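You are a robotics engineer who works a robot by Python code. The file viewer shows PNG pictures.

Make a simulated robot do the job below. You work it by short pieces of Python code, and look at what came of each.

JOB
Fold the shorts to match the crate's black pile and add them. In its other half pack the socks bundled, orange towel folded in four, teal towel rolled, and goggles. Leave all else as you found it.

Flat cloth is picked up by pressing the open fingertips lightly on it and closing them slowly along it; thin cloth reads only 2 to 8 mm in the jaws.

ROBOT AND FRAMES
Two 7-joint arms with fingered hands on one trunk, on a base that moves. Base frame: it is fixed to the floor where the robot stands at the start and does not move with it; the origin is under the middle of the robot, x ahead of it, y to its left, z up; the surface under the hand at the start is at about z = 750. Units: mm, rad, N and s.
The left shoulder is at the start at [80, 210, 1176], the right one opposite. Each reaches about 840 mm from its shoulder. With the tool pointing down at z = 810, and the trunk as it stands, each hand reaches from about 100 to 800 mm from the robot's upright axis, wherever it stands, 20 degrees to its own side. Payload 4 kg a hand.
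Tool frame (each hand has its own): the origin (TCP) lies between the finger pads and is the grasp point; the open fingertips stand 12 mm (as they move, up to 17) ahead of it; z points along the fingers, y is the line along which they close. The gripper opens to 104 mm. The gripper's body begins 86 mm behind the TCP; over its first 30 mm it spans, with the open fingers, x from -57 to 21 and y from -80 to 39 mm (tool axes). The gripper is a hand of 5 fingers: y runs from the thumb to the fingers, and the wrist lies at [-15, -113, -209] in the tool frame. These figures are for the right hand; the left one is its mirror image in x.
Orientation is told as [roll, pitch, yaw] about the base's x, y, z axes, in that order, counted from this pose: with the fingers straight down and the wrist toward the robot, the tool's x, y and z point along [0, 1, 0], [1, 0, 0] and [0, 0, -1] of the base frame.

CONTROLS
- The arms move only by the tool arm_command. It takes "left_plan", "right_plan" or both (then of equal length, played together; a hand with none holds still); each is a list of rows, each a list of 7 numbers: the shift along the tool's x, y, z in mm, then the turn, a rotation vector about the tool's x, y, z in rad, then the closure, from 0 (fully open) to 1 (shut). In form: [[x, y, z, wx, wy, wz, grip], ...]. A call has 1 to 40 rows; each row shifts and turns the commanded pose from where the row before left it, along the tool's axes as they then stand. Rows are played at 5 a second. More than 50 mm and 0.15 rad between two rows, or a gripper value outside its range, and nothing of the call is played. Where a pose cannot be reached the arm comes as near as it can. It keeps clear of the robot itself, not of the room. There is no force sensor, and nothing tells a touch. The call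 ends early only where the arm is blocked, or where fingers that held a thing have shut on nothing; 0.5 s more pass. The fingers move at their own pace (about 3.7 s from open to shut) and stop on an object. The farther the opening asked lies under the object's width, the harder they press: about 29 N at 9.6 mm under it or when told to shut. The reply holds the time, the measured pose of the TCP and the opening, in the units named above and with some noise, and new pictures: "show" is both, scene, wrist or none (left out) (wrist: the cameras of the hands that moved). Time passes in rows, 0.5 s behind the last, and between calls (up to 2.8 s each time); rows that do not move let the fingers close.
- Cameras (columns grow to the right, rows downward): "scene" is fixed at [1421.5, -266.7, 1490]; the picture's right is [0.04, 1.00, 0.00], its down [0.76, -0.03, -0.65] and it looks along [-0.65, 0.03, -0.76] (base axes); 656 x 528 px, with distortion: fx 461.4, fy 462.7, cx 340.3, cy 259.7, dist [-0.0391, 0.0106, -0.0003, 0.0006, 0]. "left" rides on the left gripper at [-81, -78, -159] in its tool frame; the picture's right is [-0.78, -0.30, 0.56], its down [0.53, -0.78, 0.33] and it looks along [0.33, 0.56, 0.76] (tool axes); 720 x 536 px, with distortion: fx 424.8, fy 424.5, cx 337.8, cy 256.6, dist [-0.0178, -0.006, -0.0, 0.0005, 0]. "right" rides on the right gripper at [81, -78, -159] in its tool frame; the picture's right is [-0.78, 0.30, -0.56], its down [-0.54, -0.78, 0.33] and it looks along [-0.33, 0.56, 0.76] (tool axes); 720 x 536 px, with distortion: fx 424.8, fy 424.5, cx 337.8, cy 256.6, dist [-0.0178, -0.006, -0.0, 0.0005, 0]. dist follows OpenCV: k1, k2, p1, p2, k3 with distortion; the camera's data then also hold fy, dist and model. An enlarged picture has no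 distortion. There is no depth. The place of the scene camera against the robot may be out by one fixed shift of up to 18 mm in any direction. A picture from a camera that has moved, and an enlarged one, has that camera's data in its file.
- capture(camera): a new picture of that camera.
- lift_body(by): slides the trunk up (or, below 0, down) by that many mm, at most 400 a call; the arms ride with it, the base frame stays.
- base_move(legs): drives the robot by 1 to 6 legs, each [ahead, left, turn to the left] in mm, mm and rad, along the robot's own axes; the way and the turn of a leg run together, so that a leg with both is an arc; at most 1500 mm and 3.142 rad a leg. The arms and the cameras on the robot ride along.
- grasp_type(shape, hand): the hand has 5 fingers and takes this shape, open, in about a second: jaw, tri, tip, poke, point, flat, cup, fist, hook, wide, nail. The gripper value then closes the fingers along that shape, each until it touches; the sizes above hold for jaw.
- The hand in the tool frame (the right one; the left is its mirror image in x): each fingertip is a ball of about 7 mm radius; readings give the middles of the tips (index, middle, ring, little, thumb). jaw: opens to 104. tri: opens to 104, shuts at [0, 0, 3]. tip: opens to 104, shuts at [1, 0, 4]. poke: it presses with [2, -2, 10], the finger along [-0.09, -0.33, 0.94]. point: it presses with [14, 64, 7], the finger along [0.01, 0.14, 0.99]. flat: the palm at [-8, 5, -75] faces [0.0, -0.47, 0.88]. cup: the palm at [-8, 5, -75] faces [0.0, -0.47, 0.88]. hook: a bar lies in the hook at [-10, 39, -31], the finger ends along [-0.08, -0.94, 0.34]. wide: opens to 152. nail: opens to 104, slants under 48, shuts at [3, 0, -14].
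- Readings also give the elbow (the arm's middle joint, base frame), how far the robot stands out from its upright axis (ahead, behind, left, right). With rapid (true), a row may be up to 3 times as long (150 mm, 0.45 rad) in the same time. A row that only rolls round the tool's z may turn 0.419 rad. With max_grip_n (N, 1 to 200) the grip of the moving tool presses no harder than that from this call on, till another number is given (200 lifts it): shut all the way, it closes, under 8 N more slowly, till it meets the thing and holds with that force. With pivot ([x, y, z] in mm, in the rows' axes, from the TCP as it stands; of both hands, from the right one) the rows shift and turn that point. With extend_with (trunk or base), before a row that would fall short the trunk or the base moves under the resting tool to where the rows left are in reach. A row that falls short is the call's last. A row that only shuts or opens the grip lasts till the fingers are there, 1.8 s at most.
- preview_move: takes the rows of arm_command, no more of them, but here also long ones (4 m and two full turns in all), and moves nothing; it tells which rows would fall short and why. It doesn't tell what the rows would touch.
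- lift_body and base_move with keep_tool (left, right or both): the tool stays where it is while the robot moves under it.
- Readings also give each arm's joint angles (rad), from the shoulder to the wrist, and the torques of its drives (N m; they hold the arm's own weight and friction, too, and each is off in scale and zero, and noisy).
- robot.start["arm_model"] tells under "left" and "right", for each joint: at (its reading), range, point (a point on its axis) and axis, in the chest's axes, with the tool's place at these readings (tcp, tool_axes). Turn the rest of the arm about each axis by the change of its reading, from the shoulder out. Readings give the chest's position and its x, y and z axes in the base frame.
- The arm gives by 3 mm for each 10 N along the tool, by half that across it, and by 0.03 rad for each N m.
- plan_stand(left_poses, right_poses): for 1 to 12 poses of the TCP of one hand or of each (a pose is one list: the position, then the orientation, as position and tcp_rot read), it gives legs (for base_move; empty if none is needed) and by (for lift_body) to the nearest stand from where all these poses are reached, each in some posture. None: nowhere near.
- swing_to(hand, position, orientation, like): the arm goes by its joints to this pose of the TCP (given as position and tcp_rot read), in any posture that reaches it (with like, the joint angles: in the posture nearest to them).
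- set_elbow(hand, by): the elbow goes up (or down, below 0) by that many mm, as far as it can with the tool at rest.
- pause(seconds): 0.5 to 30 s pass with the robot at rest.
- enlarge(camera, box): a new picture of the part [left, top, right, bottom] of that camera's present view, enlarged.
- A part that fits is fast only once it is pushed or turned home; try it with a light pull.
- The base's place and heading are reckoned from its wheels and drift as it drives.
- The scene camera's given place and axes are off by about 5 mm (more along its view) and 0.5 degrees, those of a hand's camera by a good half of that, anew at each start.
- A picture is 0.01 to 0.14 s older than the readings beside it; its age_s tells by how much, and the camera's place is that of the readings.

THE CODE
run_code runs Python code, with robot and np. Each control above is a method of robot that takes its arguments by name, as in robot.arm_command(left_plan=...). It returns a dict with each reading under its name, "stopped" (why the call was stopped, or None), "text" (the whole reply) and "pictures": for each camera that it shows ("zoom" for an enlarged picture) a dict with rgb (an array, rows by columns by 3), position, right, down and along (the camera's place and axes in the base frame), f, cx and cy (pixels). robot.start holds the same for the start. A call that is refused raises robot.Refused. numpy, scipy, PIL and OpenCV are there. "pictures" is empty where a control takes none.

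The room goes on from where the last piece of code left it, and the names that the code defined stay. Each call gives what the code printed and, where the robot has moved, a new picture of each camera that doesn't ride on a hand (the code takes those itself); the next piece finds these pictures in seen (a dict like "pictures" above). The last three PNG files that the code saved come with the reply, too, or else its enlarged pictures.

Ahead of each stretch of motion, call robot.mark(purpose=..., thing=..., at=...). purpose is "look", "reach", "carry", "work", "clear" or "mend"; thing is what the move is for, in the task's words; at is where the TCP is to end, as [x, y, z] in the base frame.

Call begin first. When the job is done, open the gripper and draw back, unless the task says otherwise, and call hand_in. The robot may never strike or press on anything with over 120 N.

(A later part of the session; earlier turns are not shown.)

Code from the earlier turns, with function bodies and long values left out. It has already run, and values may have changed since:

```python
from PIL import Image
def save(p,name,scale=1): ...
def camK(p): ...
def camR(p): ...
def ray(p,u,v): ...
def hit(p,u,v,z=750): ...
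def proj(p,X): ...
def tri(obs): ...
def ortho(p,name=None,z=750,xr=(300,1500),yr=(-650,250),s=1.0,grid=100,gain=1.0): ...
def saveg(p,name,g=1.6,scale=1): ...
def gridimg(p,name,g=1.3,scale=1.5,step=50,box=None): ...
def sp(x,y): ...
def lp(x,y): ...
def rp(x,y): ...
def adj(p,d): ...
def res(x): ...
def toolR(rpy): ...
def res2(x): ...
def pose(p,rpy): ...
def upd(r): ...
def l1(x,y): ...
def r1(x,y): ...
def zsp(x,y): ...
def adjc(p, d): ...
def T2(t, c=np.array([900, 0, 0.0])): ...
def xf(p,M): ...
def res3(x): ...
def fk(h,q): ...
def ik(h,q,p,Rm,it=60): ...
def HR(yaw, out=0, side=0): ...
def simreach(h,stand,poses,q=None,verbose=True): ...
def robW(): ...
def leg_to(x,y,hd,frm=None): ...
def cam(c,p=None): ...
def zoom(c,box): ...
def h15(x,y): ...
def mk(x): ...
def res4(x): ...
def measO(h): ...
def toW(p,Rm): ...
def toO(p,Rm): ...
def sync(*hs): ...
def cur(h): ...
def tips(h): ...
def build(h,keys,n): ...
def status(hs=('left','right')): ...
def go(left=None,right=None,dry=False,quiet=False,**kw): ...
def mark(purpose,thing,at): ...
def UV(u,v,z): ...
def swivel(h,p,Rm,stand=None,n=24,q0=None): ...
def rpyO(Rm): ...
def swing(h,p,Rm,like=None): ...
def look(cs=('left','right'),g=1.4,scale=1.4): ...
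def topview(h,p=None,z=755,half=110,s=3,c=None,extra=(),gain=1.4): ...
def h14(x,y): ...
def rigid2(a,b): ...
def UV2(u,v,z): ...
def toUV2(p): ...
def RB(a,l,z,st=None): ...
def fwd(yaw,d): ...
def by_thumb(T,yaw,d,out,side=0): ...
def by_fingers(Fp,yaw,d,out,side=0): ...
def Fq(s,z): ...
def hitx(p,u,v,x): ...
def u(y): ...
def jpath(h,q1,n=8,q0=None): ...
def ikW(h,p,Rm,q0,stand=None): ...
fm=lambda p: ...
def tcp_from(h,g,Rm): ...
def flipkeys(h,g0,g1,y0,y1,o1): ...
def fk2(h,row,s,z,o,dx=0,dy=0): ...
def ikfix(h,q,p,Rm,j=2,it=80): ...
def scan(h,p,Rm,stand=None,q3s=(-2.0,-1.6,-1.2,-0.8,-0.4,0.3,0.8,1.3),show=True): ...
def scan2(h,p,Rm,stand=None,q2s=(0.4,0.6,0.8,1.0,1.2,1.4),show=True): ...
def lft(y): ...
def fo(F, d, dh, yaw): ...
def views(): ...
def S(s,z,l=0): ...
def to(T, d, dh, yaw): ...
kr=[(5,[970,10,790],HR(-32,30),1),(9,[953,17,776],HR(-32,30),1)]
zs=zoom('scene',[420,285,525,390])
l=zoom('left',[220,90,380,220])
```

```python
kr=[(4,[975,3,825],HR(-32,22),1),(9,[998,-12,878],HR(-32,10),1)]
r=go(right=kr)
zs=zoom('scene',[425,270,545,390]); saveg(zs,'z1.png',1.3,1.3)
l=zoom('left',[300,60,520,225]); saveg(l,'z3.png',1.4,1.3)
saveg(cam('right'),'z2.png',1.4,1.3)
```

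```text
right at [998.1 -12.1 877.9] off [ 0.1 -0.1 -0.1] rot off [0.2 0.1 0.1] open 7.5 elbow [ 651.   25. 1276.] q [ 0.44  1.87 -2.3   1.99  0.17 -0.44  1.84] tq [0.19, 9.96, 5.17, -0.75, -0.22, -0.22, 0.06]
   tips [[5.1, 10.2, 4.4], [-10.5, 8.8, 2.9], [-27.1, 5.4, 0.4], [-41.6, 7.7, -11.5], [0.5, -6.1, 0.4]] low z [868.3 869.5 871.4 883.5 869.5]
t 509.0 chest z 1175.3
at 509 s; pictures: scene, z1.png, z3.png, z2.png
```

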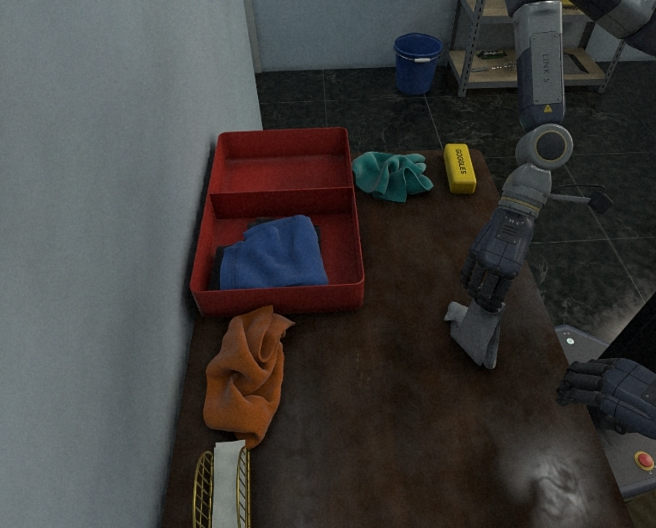

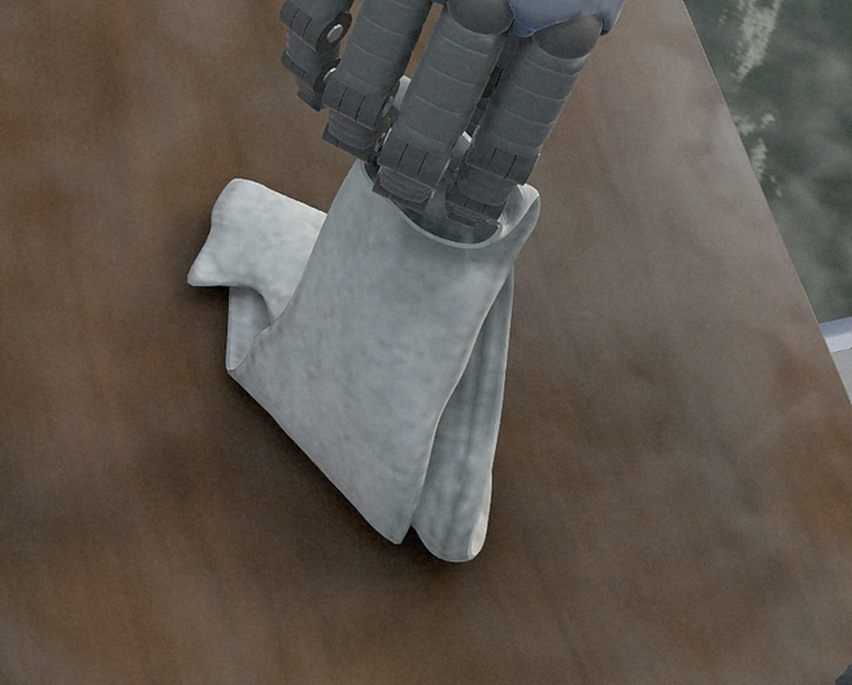

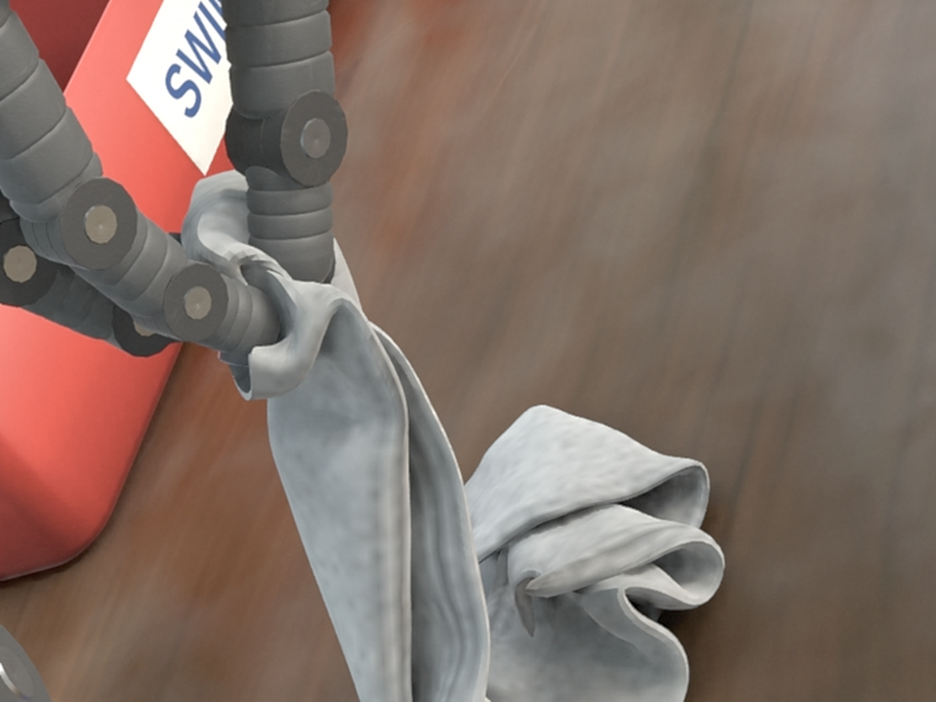

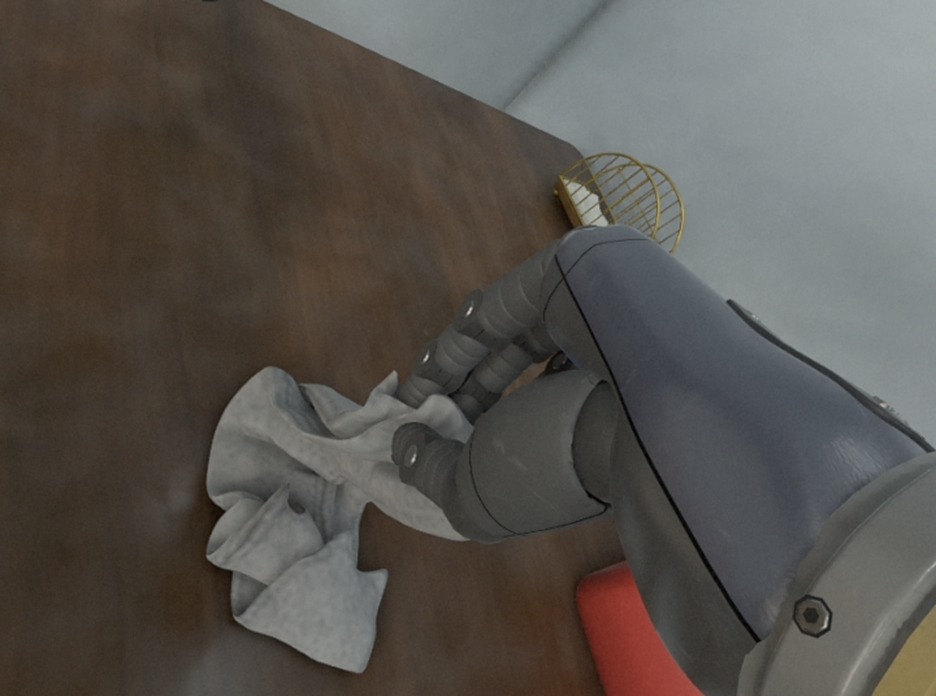

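```python
kr=[(2,[992,-14,888],HR(-30,12),1),(6,[952,-8,872],HR(-25,22),1),(10,[922,0,828],HR(-22,30),1),(14,[912,3,786],HR(-22,32),1)]
go(right=kr,dry=True)
r=go(right=kr)
zs=zoom('scene',[415,270,525,380]); saveg(zs,'z1.png',1.3,1.3); ortho(zs,'o2.png',z=772,xr=(890,1080),yr=(-90,60),s=4.5,grid=20,gain=1.3)
l=zoom('left',[320,70,520,220]); saveg(l,'z3.png',1.4,1.3)
```

```text
right max step 14.8 rot 0.049
every row is in reach
right fingertips at the last pose, as now bent (base frame): [[950.0, 11.0, 789.0], [942.0, -4.0, 788.0], [931.0, -18.0, 789.0], [923.0, -30.0, 801.0], [933.0, 12.0, 782.0]]
right model: max err 0.3 lowest elbow [ 492.  238. 1012.] last elbow [ 492.  238. 1012.] q [ 1.47  0.95 -2.25  1.74 -0.7   0.3   1.34]
right at [911.8   3.4 786.2] off [-0.2  0.4  0.2] rot off [0.3 0.1 0.1] open 7.5 elbow [ 490.  236. 1014.] q [ 1.46  0.96 -2.25  1.75 -0.7   0.29  1.35] tq [-0.14, 6.36, 4.83, 7.24, 0.3, 0.33, 0.07]
   tips [[5.1, 10.2, 4.4], [-10.5, 8.8, 2.9], [-27.1, 5.4, 0.4], [-41.6, 7.7, -11.5], [2.3, -4.6, 0.7]] low z [780.9 781.3 781.6 792.9 776.2]
t 512.4 chest z 1175.5
at 512 s; pictures: scene, z1.png, o2.png, z3.png
```

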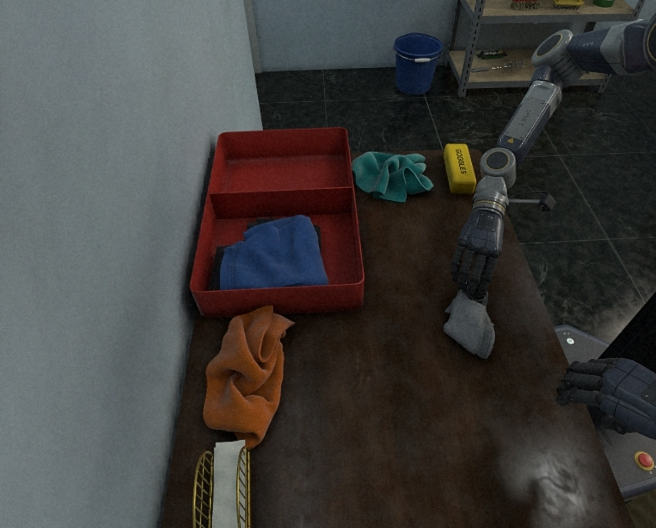

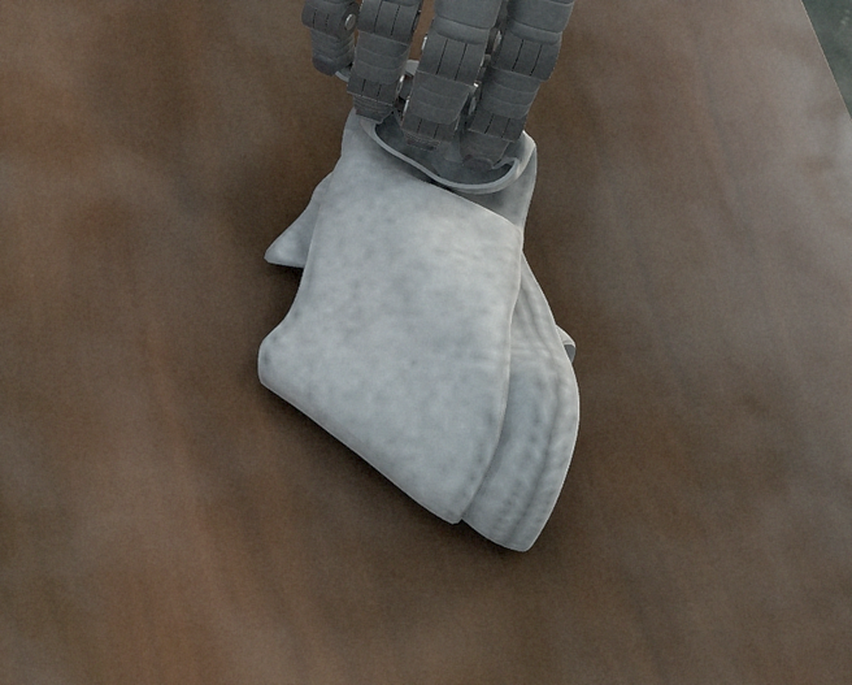

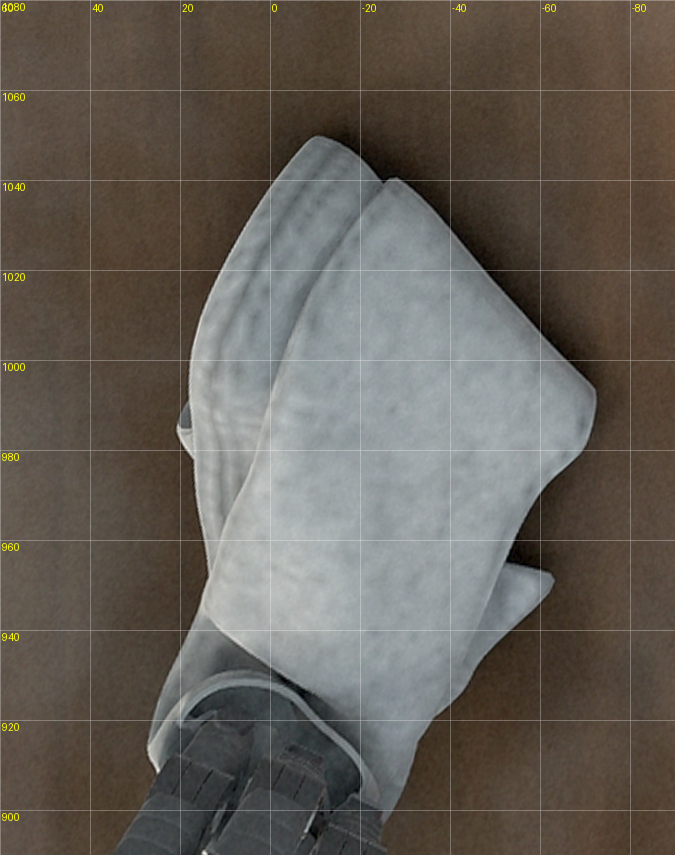

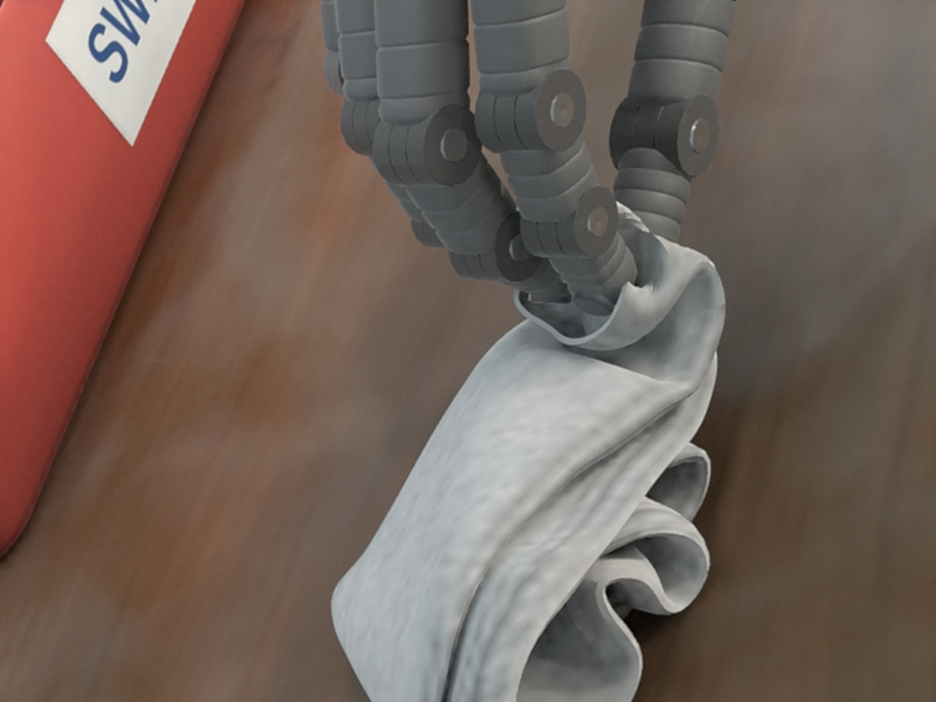

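```python
mark('reach','socks',[985,-15,800])
F=np.array([918,1,769.])
kr=[(4,*by_fingers(F,-24,15,18)),(8,*by_fingers(F+[3,-1,2],-24,38,6)),(12,*by_fingers(F+[18,-8,42],-28,58,0)),(20,[982,-14,822],HR(-42,-8),0.12)]
go(right=kr,dry=True)
r=go(right=kr,max_grip_n=200)
Image.fromarray(topview('right',half=100,s=4,z=768,c=[975,-15,0])).save('o1.png')
l=zoom('left',[320,70,540,235]); saveg(l,'z3.png',1.4,1.3)
```

```text
right max step 14.1 rot 0.062
every row is in reach
right fingertips at the last pose, as now bent (base frame): [[1019.0, -7.0, 816.0], [1007.0, -19.0, 818.0], [993.0, -29.0, 821.0], [987.0, -44.0, 833.0], [1004.0, -1.0, 822.0]]
right model: max err 0.1 lowest elbow [ 489.  214. 1028.] last elbow [ 746.   21. 1297.] q [ 0.11  1.93 -2.53  1.79  0.84 -0.36  1.62]
right at [983.1 -13.9 822.2] off [1.1 0.1 0.2] rot off [ 0.1 -0.  -0.1] open 91.3 elbow [ 753.   23. 1302.] q [ 0.09  1.95 -2.56  1.8   0.81 -0.35  1.69] tq [0.11, 11.01, 3.72, -2.01, -0.21, 0.06, 0.04]
   tips [[5.2, 52.8, 4.5], [-10.6, 53.0, 3.6], [-28.5, 53.8, 0.1], [-41.9, 51.1, -16.1], [-0.1, -53.9, 3.5]] low z [803.3 804.2 807.5 823.9 819.3]
t 517.0 chest z 1175.4
at 517 s; pictures: scene, o1.png, z3.png
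```

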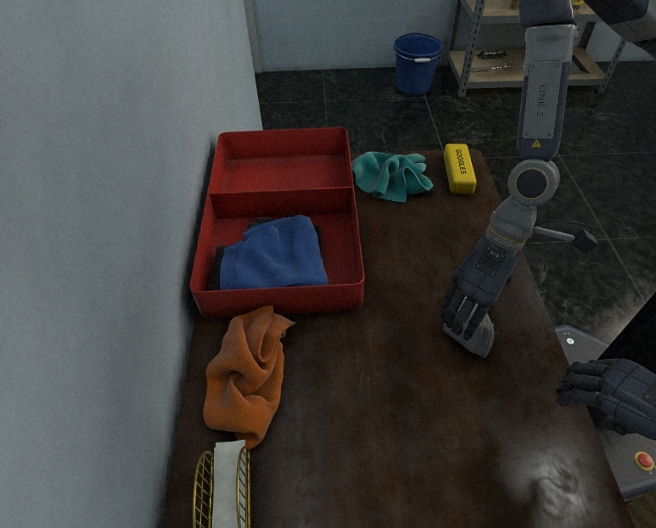

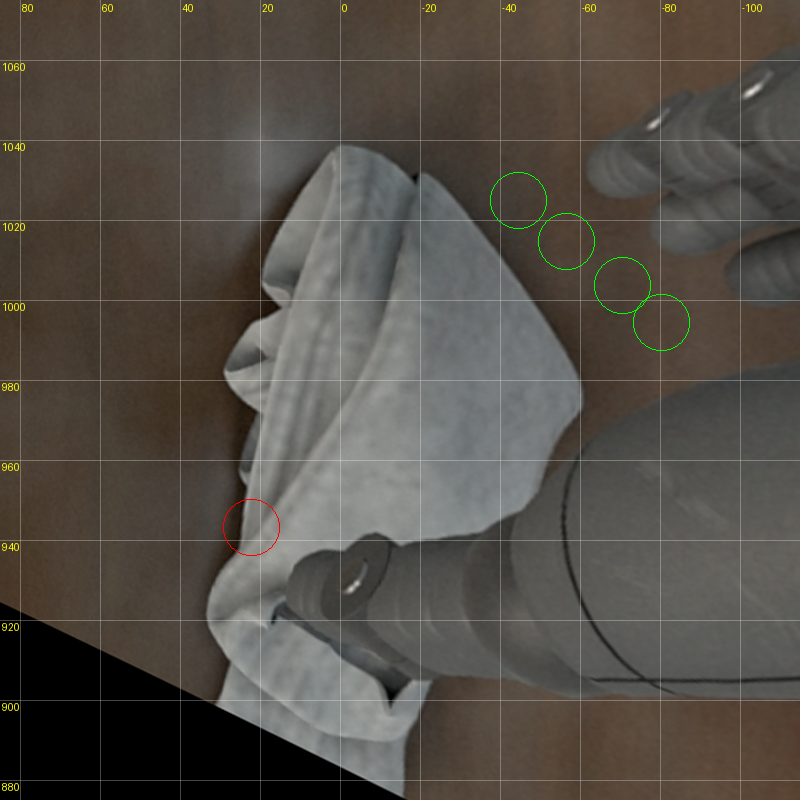

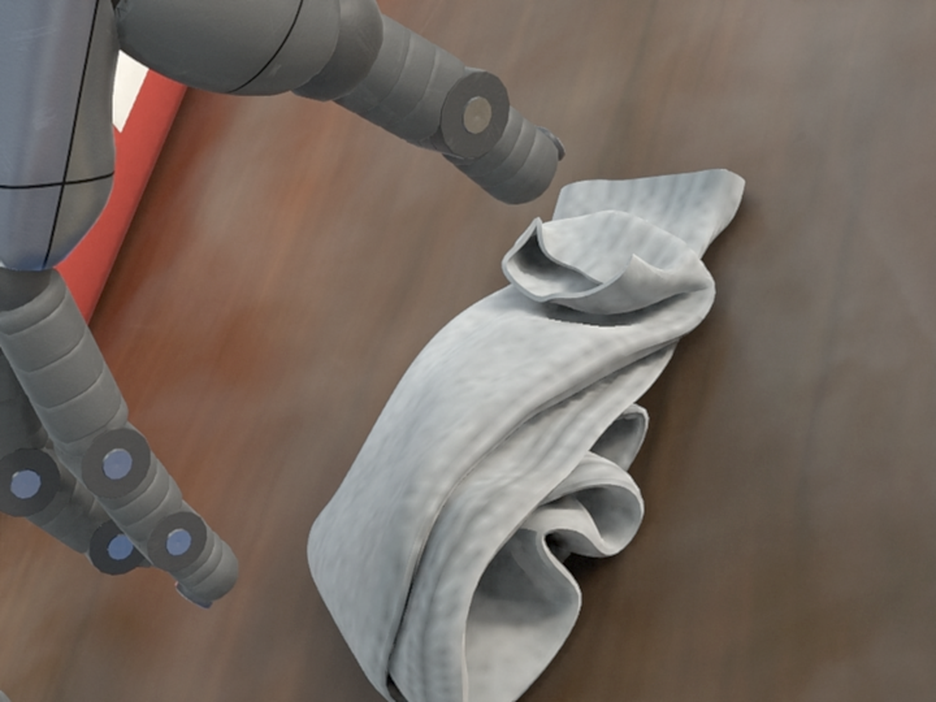

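```python
yw=-27
T=np.array([962,-3,769.])
mark('work','socks',T)
kr=[(5,*to(T+[0,0,26],76,-12,yw)),(9,*to(T,74,-12,yw)),(14,*to(T,48,-12,yw)),(18,*to(T+[0,0,3],30,-13,yw))]
go(right=kr,dry=True)
r=go(right=kr)
views()
```

```text
right max step 8.5 rot 0.052
every row is in reach
right fingertips at the last pose, as now bent (base frame): [[1044.0, -15.0, 742.0], [1037.0, -31.0, 742.0], [1031.0, -47.0, 745.0], [1030.0, -62.0, 760.0], [955.0, 20.0, 789.0]]
right model: max err 0.2 lowest elbow [ 762.    2. 1233.] last elbow [ 762.    2. 1233.] q [ 0.06  1.71 -2.45  1.47  1.8  -0.54  0.36]
right at [975.5  -9.8 768.1] off [ 0.3 -0.  -0.1] rot off [0.  0.1 0.1] open 15.2 elbow [ 731.   -4. 1204.] q [ 0.15  1.62 -2.29  1.47  1.62 -0.68  0.41] tq [0.63, 11.3, 5.52, -1.11, 0.0, 0.23, -0.06]
   tips [[5.8, 13.8, 3.5], [-10.8, 14.5, 3.0], [-28.8, 12.1, 1.0], [-42.6, 13.9, -12.1], [-0.3, -6.5, 1.9]] low z [751.9 752.1 754.9 765.9 762.2]
t 521.1 chest z 1176.8
at 522 s; pictures: scene, z1.png, z2.png, z3.png
```

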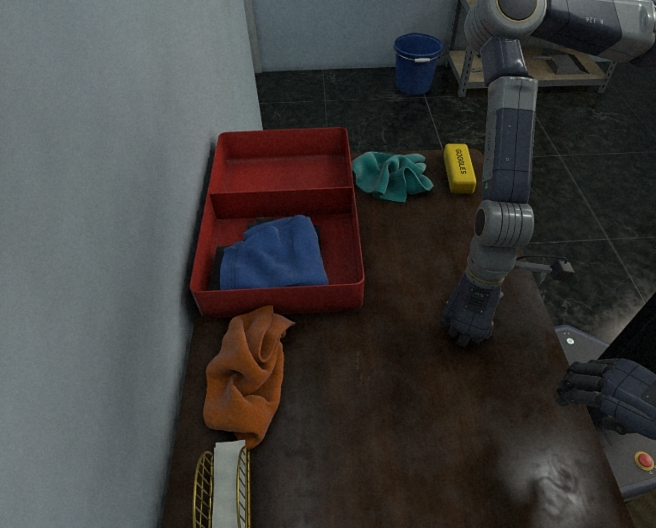

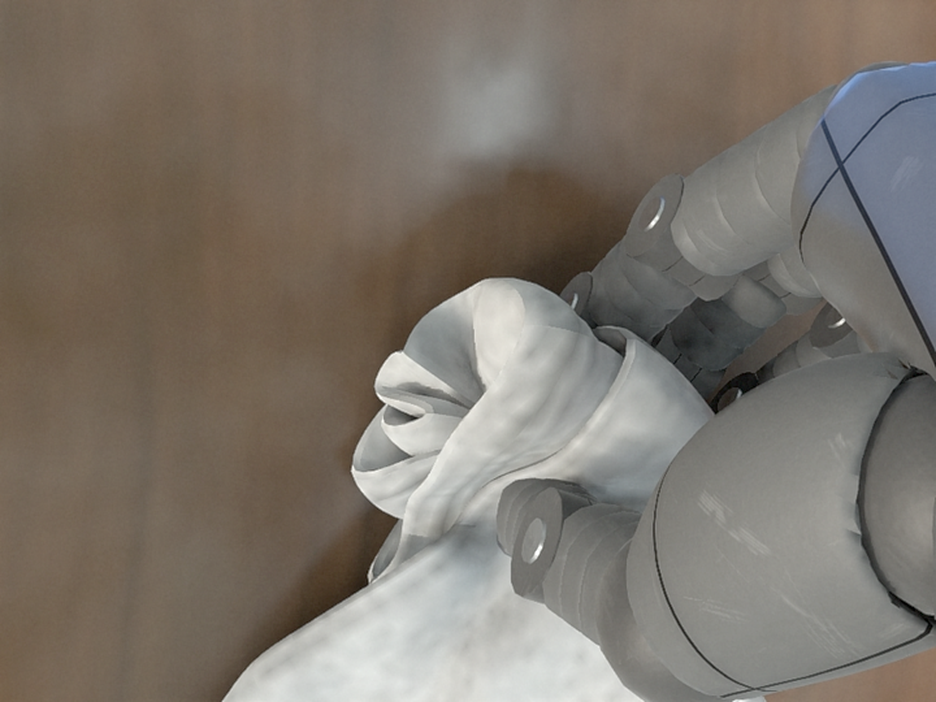

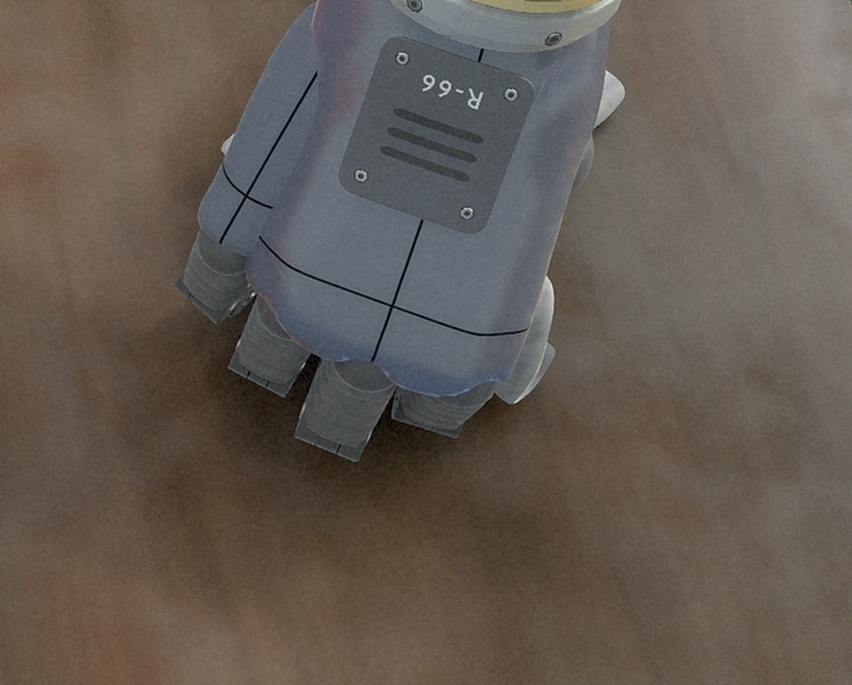

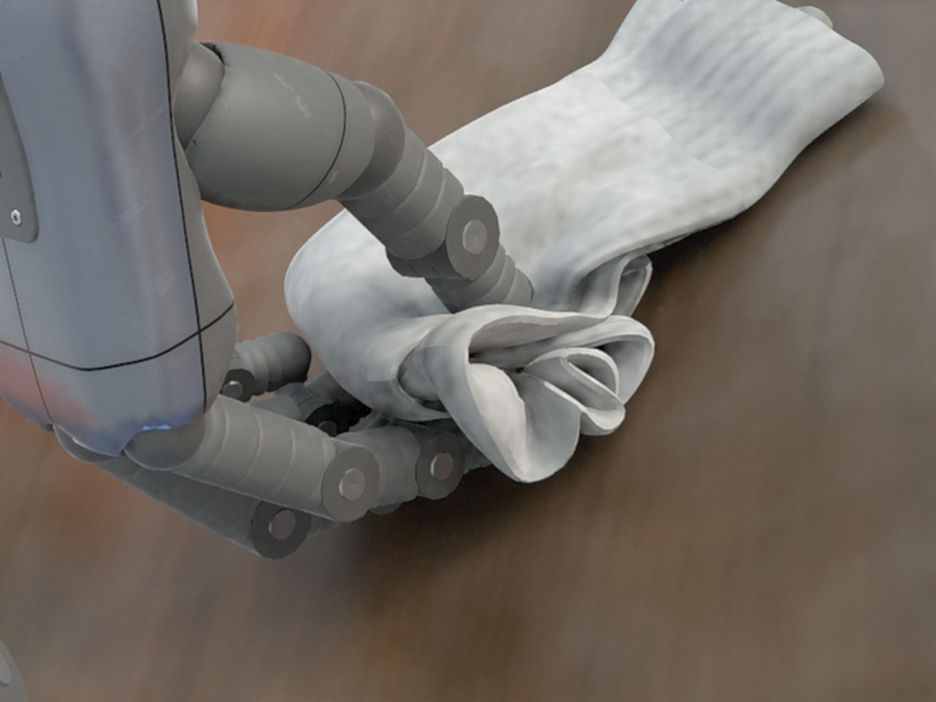

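```python
kr=[(2,None,None,1),(7,[964,-7,792],HR(-24,4),1),(12,[942,0,790],HR(-22,30),1),(15,[928,5,780],HR(-21,42),1)]
go(right=kr,dry=True)
r=go(right=kr,max_grip_n=7)
views()
```

```text
right max step 7.5 rot 0.104
every row is in reach
right fingertips at the last pose, as now bent (base frame): [[966.0, 13.0, 786.0], [960.0, -3.0, 787.0], [949.0, -17.0, 786.0], [938.0, -29.0, 796.0], [945.0, 14.0, 769.0]]
right model: max err 0.2 lowest elbow [ 500.  218. 1012.] last elbow [ 500.  218. 1012.] q [ 1.39  0.94 -2.34  1.6   0.09  0.47  0.56]
right at [927.6   5.2 780. ] off [-0.4  0.2  0. ] rot off [0.4 0.  0. ] open 12.1 elbow [ 495.  208. 1017.] q [ 1.36  0.97 -2.36  1.61  0.2   0.46  0.48] tq [-0.01, 6.66, 4.6, 6.19, 0.21, 1.8, -0.02]
   tips [[6.4, 13.0, 4.0], [-11.1, 13.0, 4.0], [-28.6, 9.4, -0.2], [-42.6, 10.0, -12.0], [1.3, -8.8, 1.0]] low z [778.7 778.6 779.2 788.3 766.4]
t 525.9 chest z 1175.1
at 528 s; pictures: scene, z1.png, z2.png, z3.png
```

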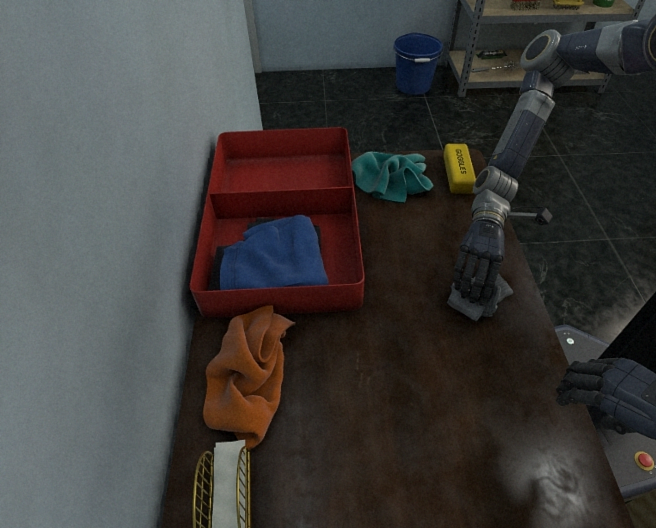

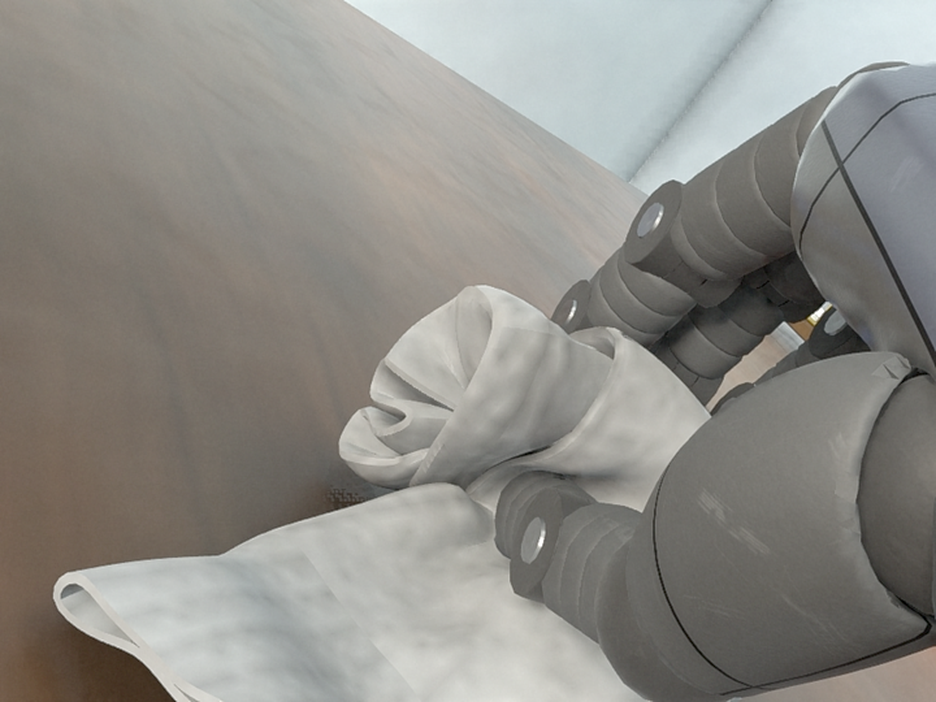

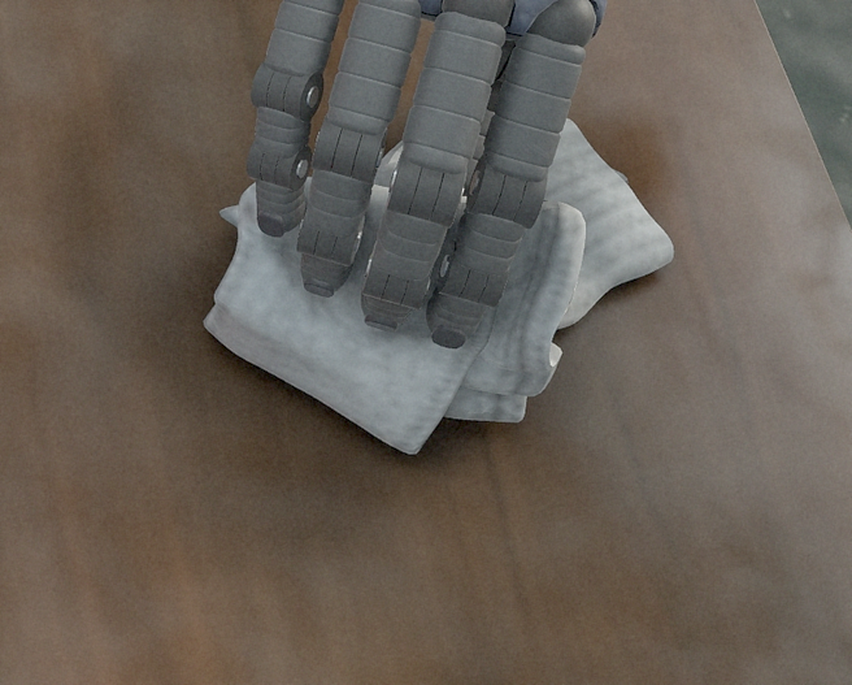

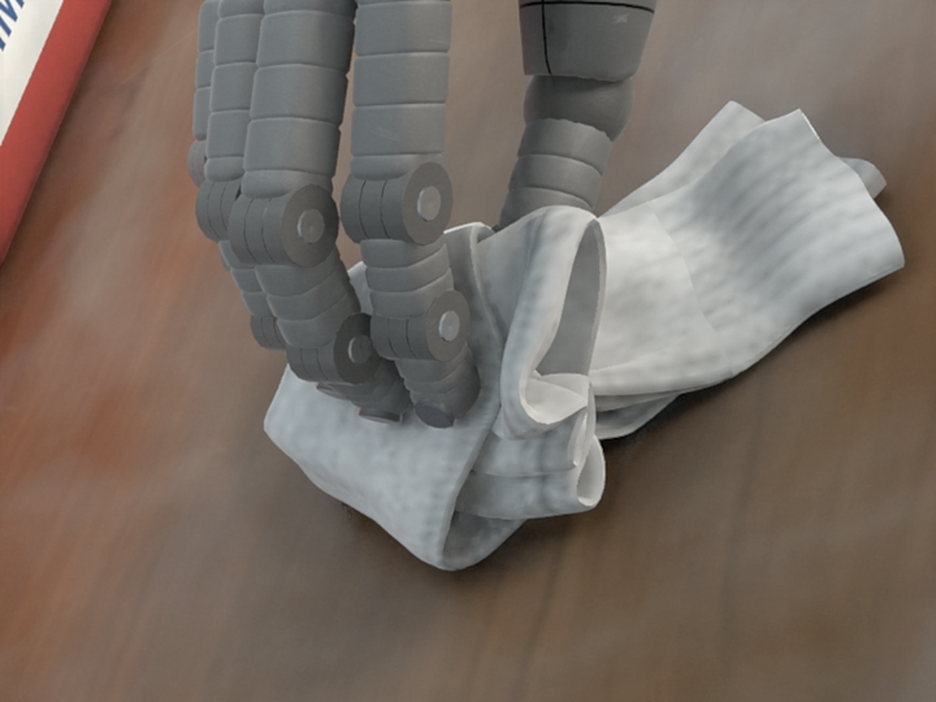

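```python
mark('carry','bundled socks',[900,-30,880])
kr=[(4,[925,2,825],HR(-24,38),1),(10,[900,-30,885],HR(-40,15),1)]
go(right=kr,dry=True)
r=go(right=kr)
views()
```

```text
right max step 13.6 rot 0.081
every row is in reach
right fingertips at the last pose, as now bent (base frame): [[940.0, -28.0, 885.0], [929.0, -41.0, 885.0], [915.0, -52.0, 887.0], [904.0, -62.0, 899.0], [919.0, -18.0, 882.0]]
right model: max err 0.0 lowest elbow [ 492.  210. 1024.] last elbow [ 483.  142. 1129.] q [ 1.15  1.38 -2.01  2.1   0.57 -0.51  0.78]
right at [900.  -29.6 885.7] off [-0.   0.4  0.7] rot off [-0.   0.2  0.3] open 11.9 elbow [ 482.  143. 1127.] q [ 1.16  1.38 -2.    2.12  0.57 -0.52  0.77] tq [0.75, 7.35, 6.53, 3.76, -0.31, 1.04, 0.06]
   tips [[5.7, 11.5, 2.8], [-11.1, 13.0, 4.0], [-28.6, 9.4, -0.2], [-42.6, 10.0, -12.0], [-0.1, -8.6, 2.1]] low z [878.9 878.2 881.4 892.9 874.5]
t 530.3 chest z 1175.1
at 531 s; pictures: scene, z1.png, z2.png, z3.png
```

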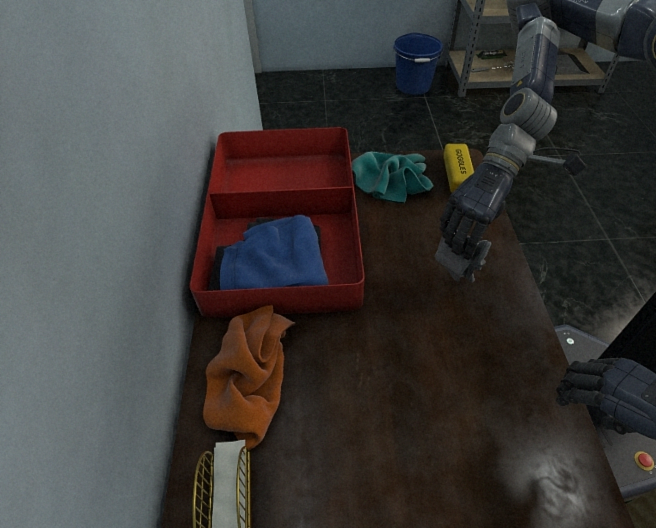

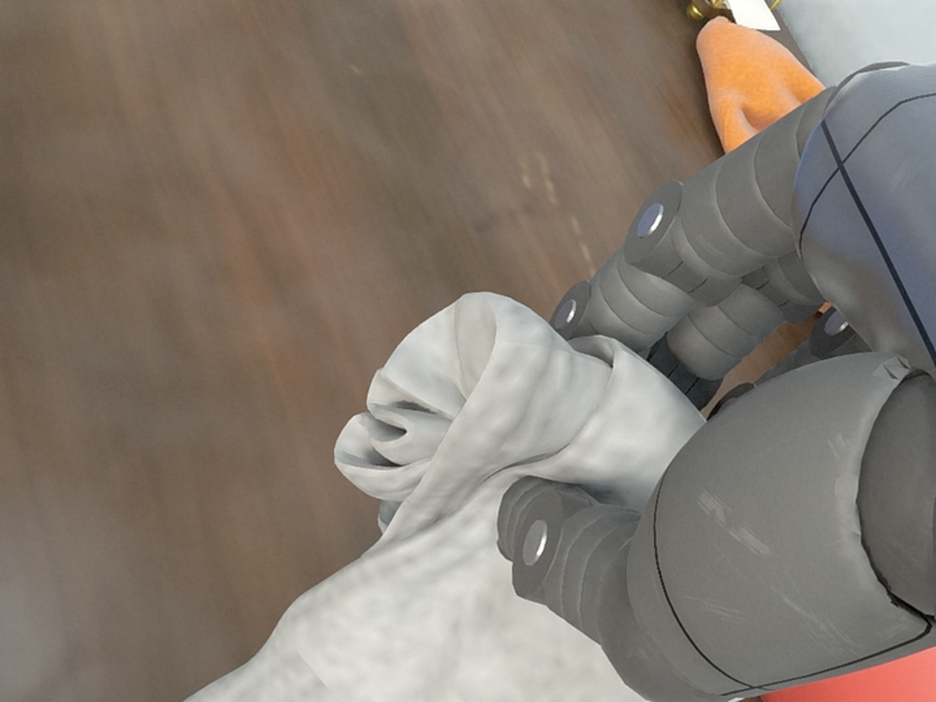

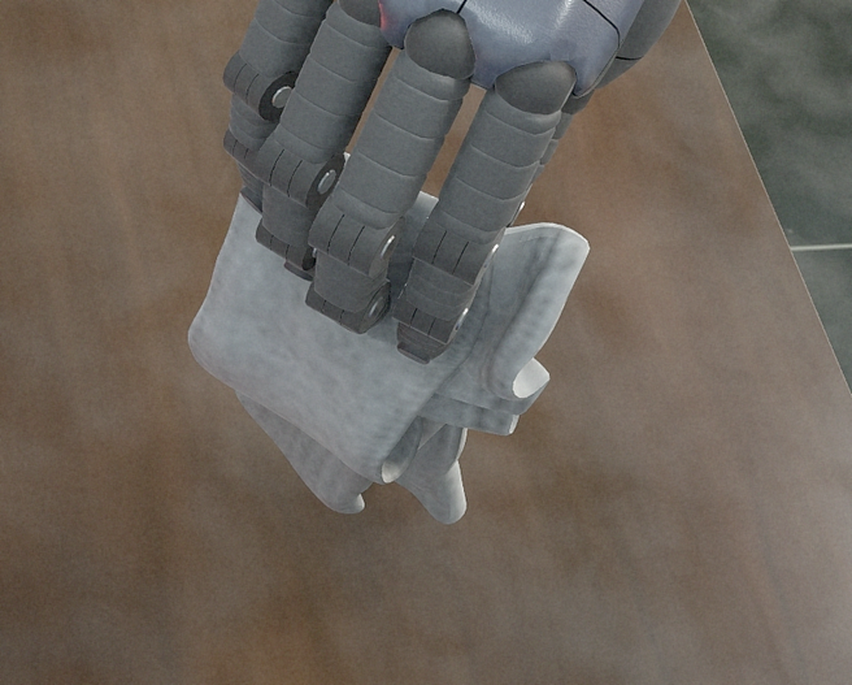

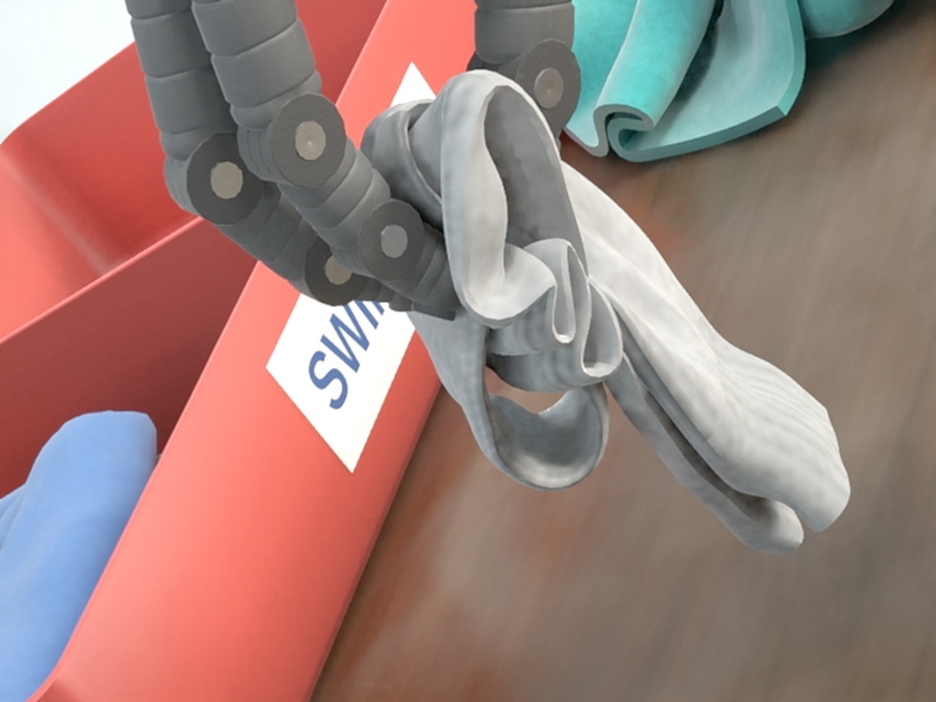

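```python
yw=-35
B0=np.array([945,-60,0.])
def S(s,z,l=0): return B0+s*u(yw)+l*lft(yw)+[0,0,z]
mark('work','socks',S(-45,785))
kr=[(6,S(0,856),HR(yw,40),1),(8,S(-3,843),HR(yw,42),1),(13,S(-32,826),HR(yw,42),1)]
go(right=kr,dry=True)
r=go(right=kr)
def views2(c0=None,h='right'):
    c0=cur(h)[0]-[0,0,25] if c0 is None else c0
    sc=cam('scene'); uv=proj(sc,np.array([c0]))[0]
    saveg(zoom('scene',[uv[0]-65,uv[1]-50,uv[0]+65,uv[1]+55]),'z2.png',1.5,1.3)
    o='left' if h=='right' else 'right'
    l=cam(o); uv=proj(l,np.array([c0]))[0]; uv=np.clip(uv,[120,90],[600,446])
    saveg(zoom(o,[uv[0]-120,uv[1]-90,uv[0]+120,uv[1]+90]),'z3.png',1.5,1.3)
    saveg(cam(h),'z1.png',1.5,1.3)
views2()
```

```text
right max step 16.2 rot 0.074
every row is in reach
right fingertips at the last pose, as now bent (base frame): [[957.0, -36.0, 832.0], [949.0, -51.0, 832.0], [935.0, -62.0, 832.0], [921.0, -71.0, 842.0], [940.0, -32.0, 819.0]]
right model: max err 0.3 lowest elbow [511. 232. 988.] last elbow [501. 253. 994.] q [ 1.51  0.88 -2.24  1.77  0.13  0.19  0.55]
right at [918.4 -41.4 826.1] off [-0.4  0.2  0.1] rot off [0.  0.2 0.2] open 12.0 elbow [498. 252. 996.] q [ 1.51  0.89 -2.24  1.78  0.14  0.18  0.53] tq [0.39, 4.84, 4.79, 7.52, 0.07, 1.79, 0.0]
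   tips [[6.5, 12.7, 3.9], [-11.1, 13.0, 4.0], [-28.6, 9.4, -0.2], [-42.6, 10.0, -12.0], [-0.5, -8.7, 0.4]] low z [824.7 824.8 825.6 834.8 813. ]
t 534.4 chest z 1175.1
at 534 s; pictures: scene, z2.png, z3.png, z1.png
```

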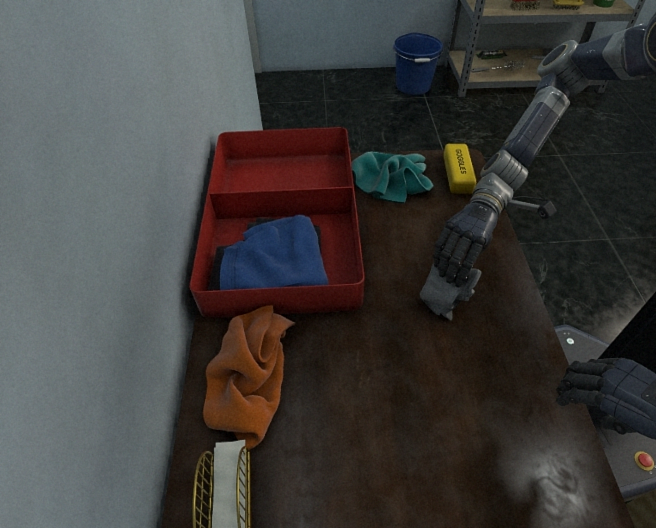

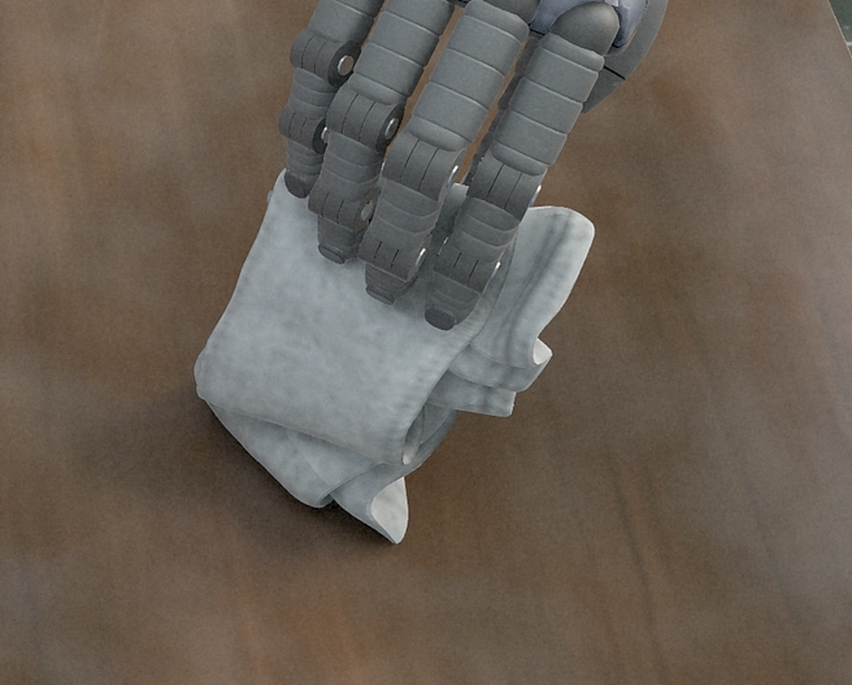

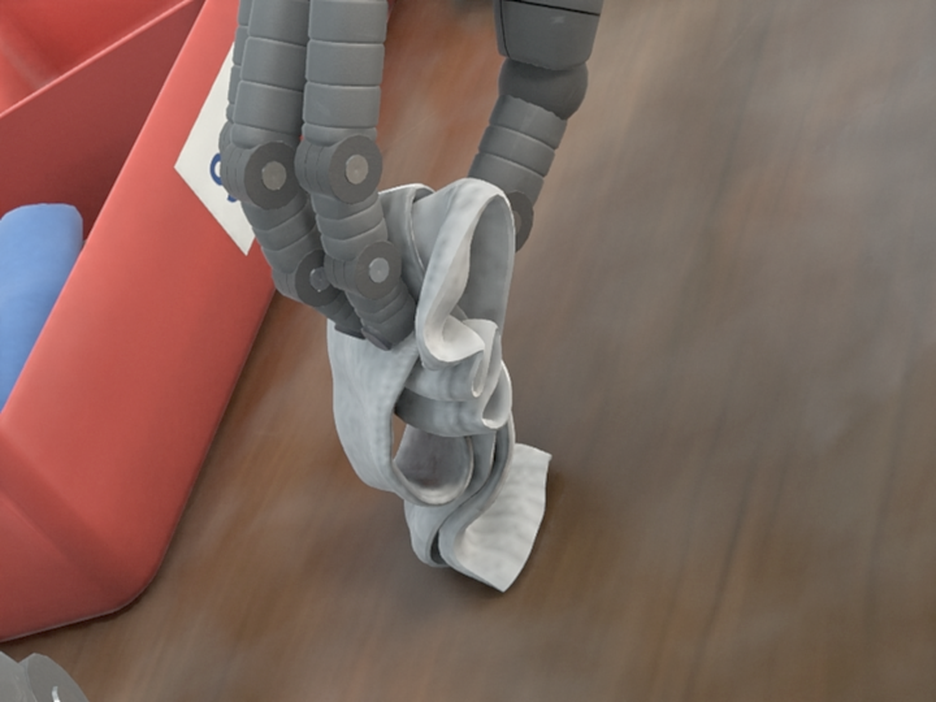

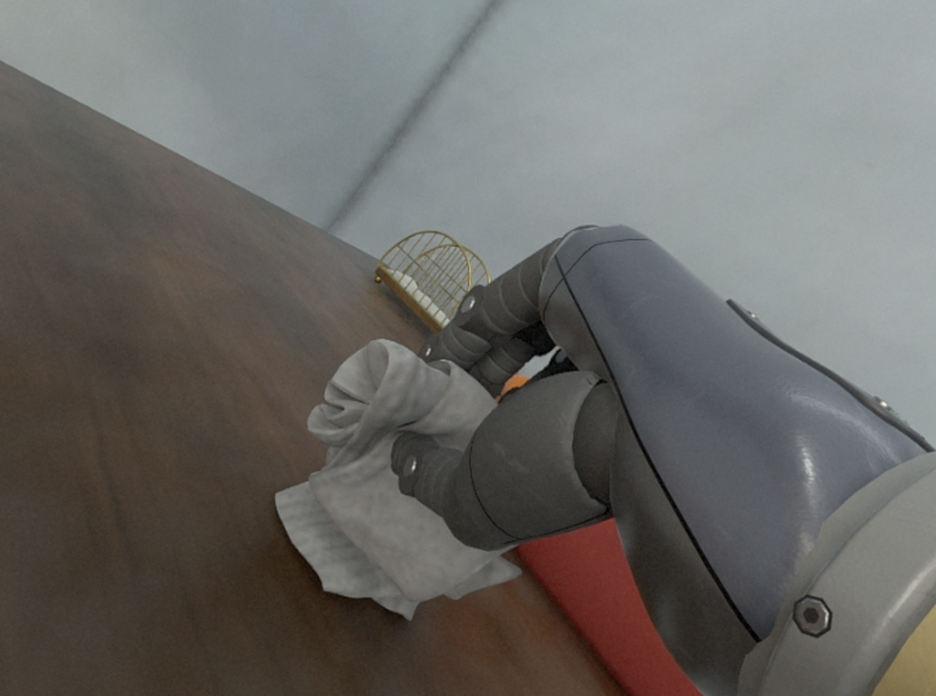

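```python
kr=[(4,S(-50,810),HR(yw,32),1),(9,S(-60,797),HR(yw,2),1),(16,S(-42,787),HR(yw,-42),1)]
go(right=kr,dry=True)
r=go(right=kr)
views2(cur('right')[0]-[0,0,10])
```

```text
right max step 7.1 rot 0.110
every row is in reach
right fingertips at the last pose, as now bent (base frame): [[945.0, -28.0, 776.0], [936.0, -43.0, 775.0], [927.0, -57.0, 781.0], [926.0, -74.0, 789.0], [930.0, -26.0, 792.0]]
right model: max err 0.3 lowest elbow [ 496.  248. 1002.] last elbow [ 724.   -2. 1204.] q [ 0.18  1.62 -2.28  1.27  1.9  -1.01  0.18]
right at [911.  -35.5 787.1] off [0.4 0.4 0.1] rot off [-0.   0.1  0.1] open 11.9 elbow [ 705.   -3. 1181.] q [ 0.23  1.56 -2.15  1.29  1.76 -1.1   0.22] tq [0.59, 12.81, 5.02, -0.64, -0.01, 0.04, 0.06]
   tips [[6.3, 12.3, 3.5], [-11.3, 12.4, 3.0], [-28.6, 9.4, -0.2], [-42.6, 10.0, -12.0], [-0.3, -8.6, 1.4]] low z [769.2 769.6 774.  782.4 784.8]
t 538.2 chest z 1173.5
at 538 s; pictures: scene, z2.png, z3.png, z1.png
```

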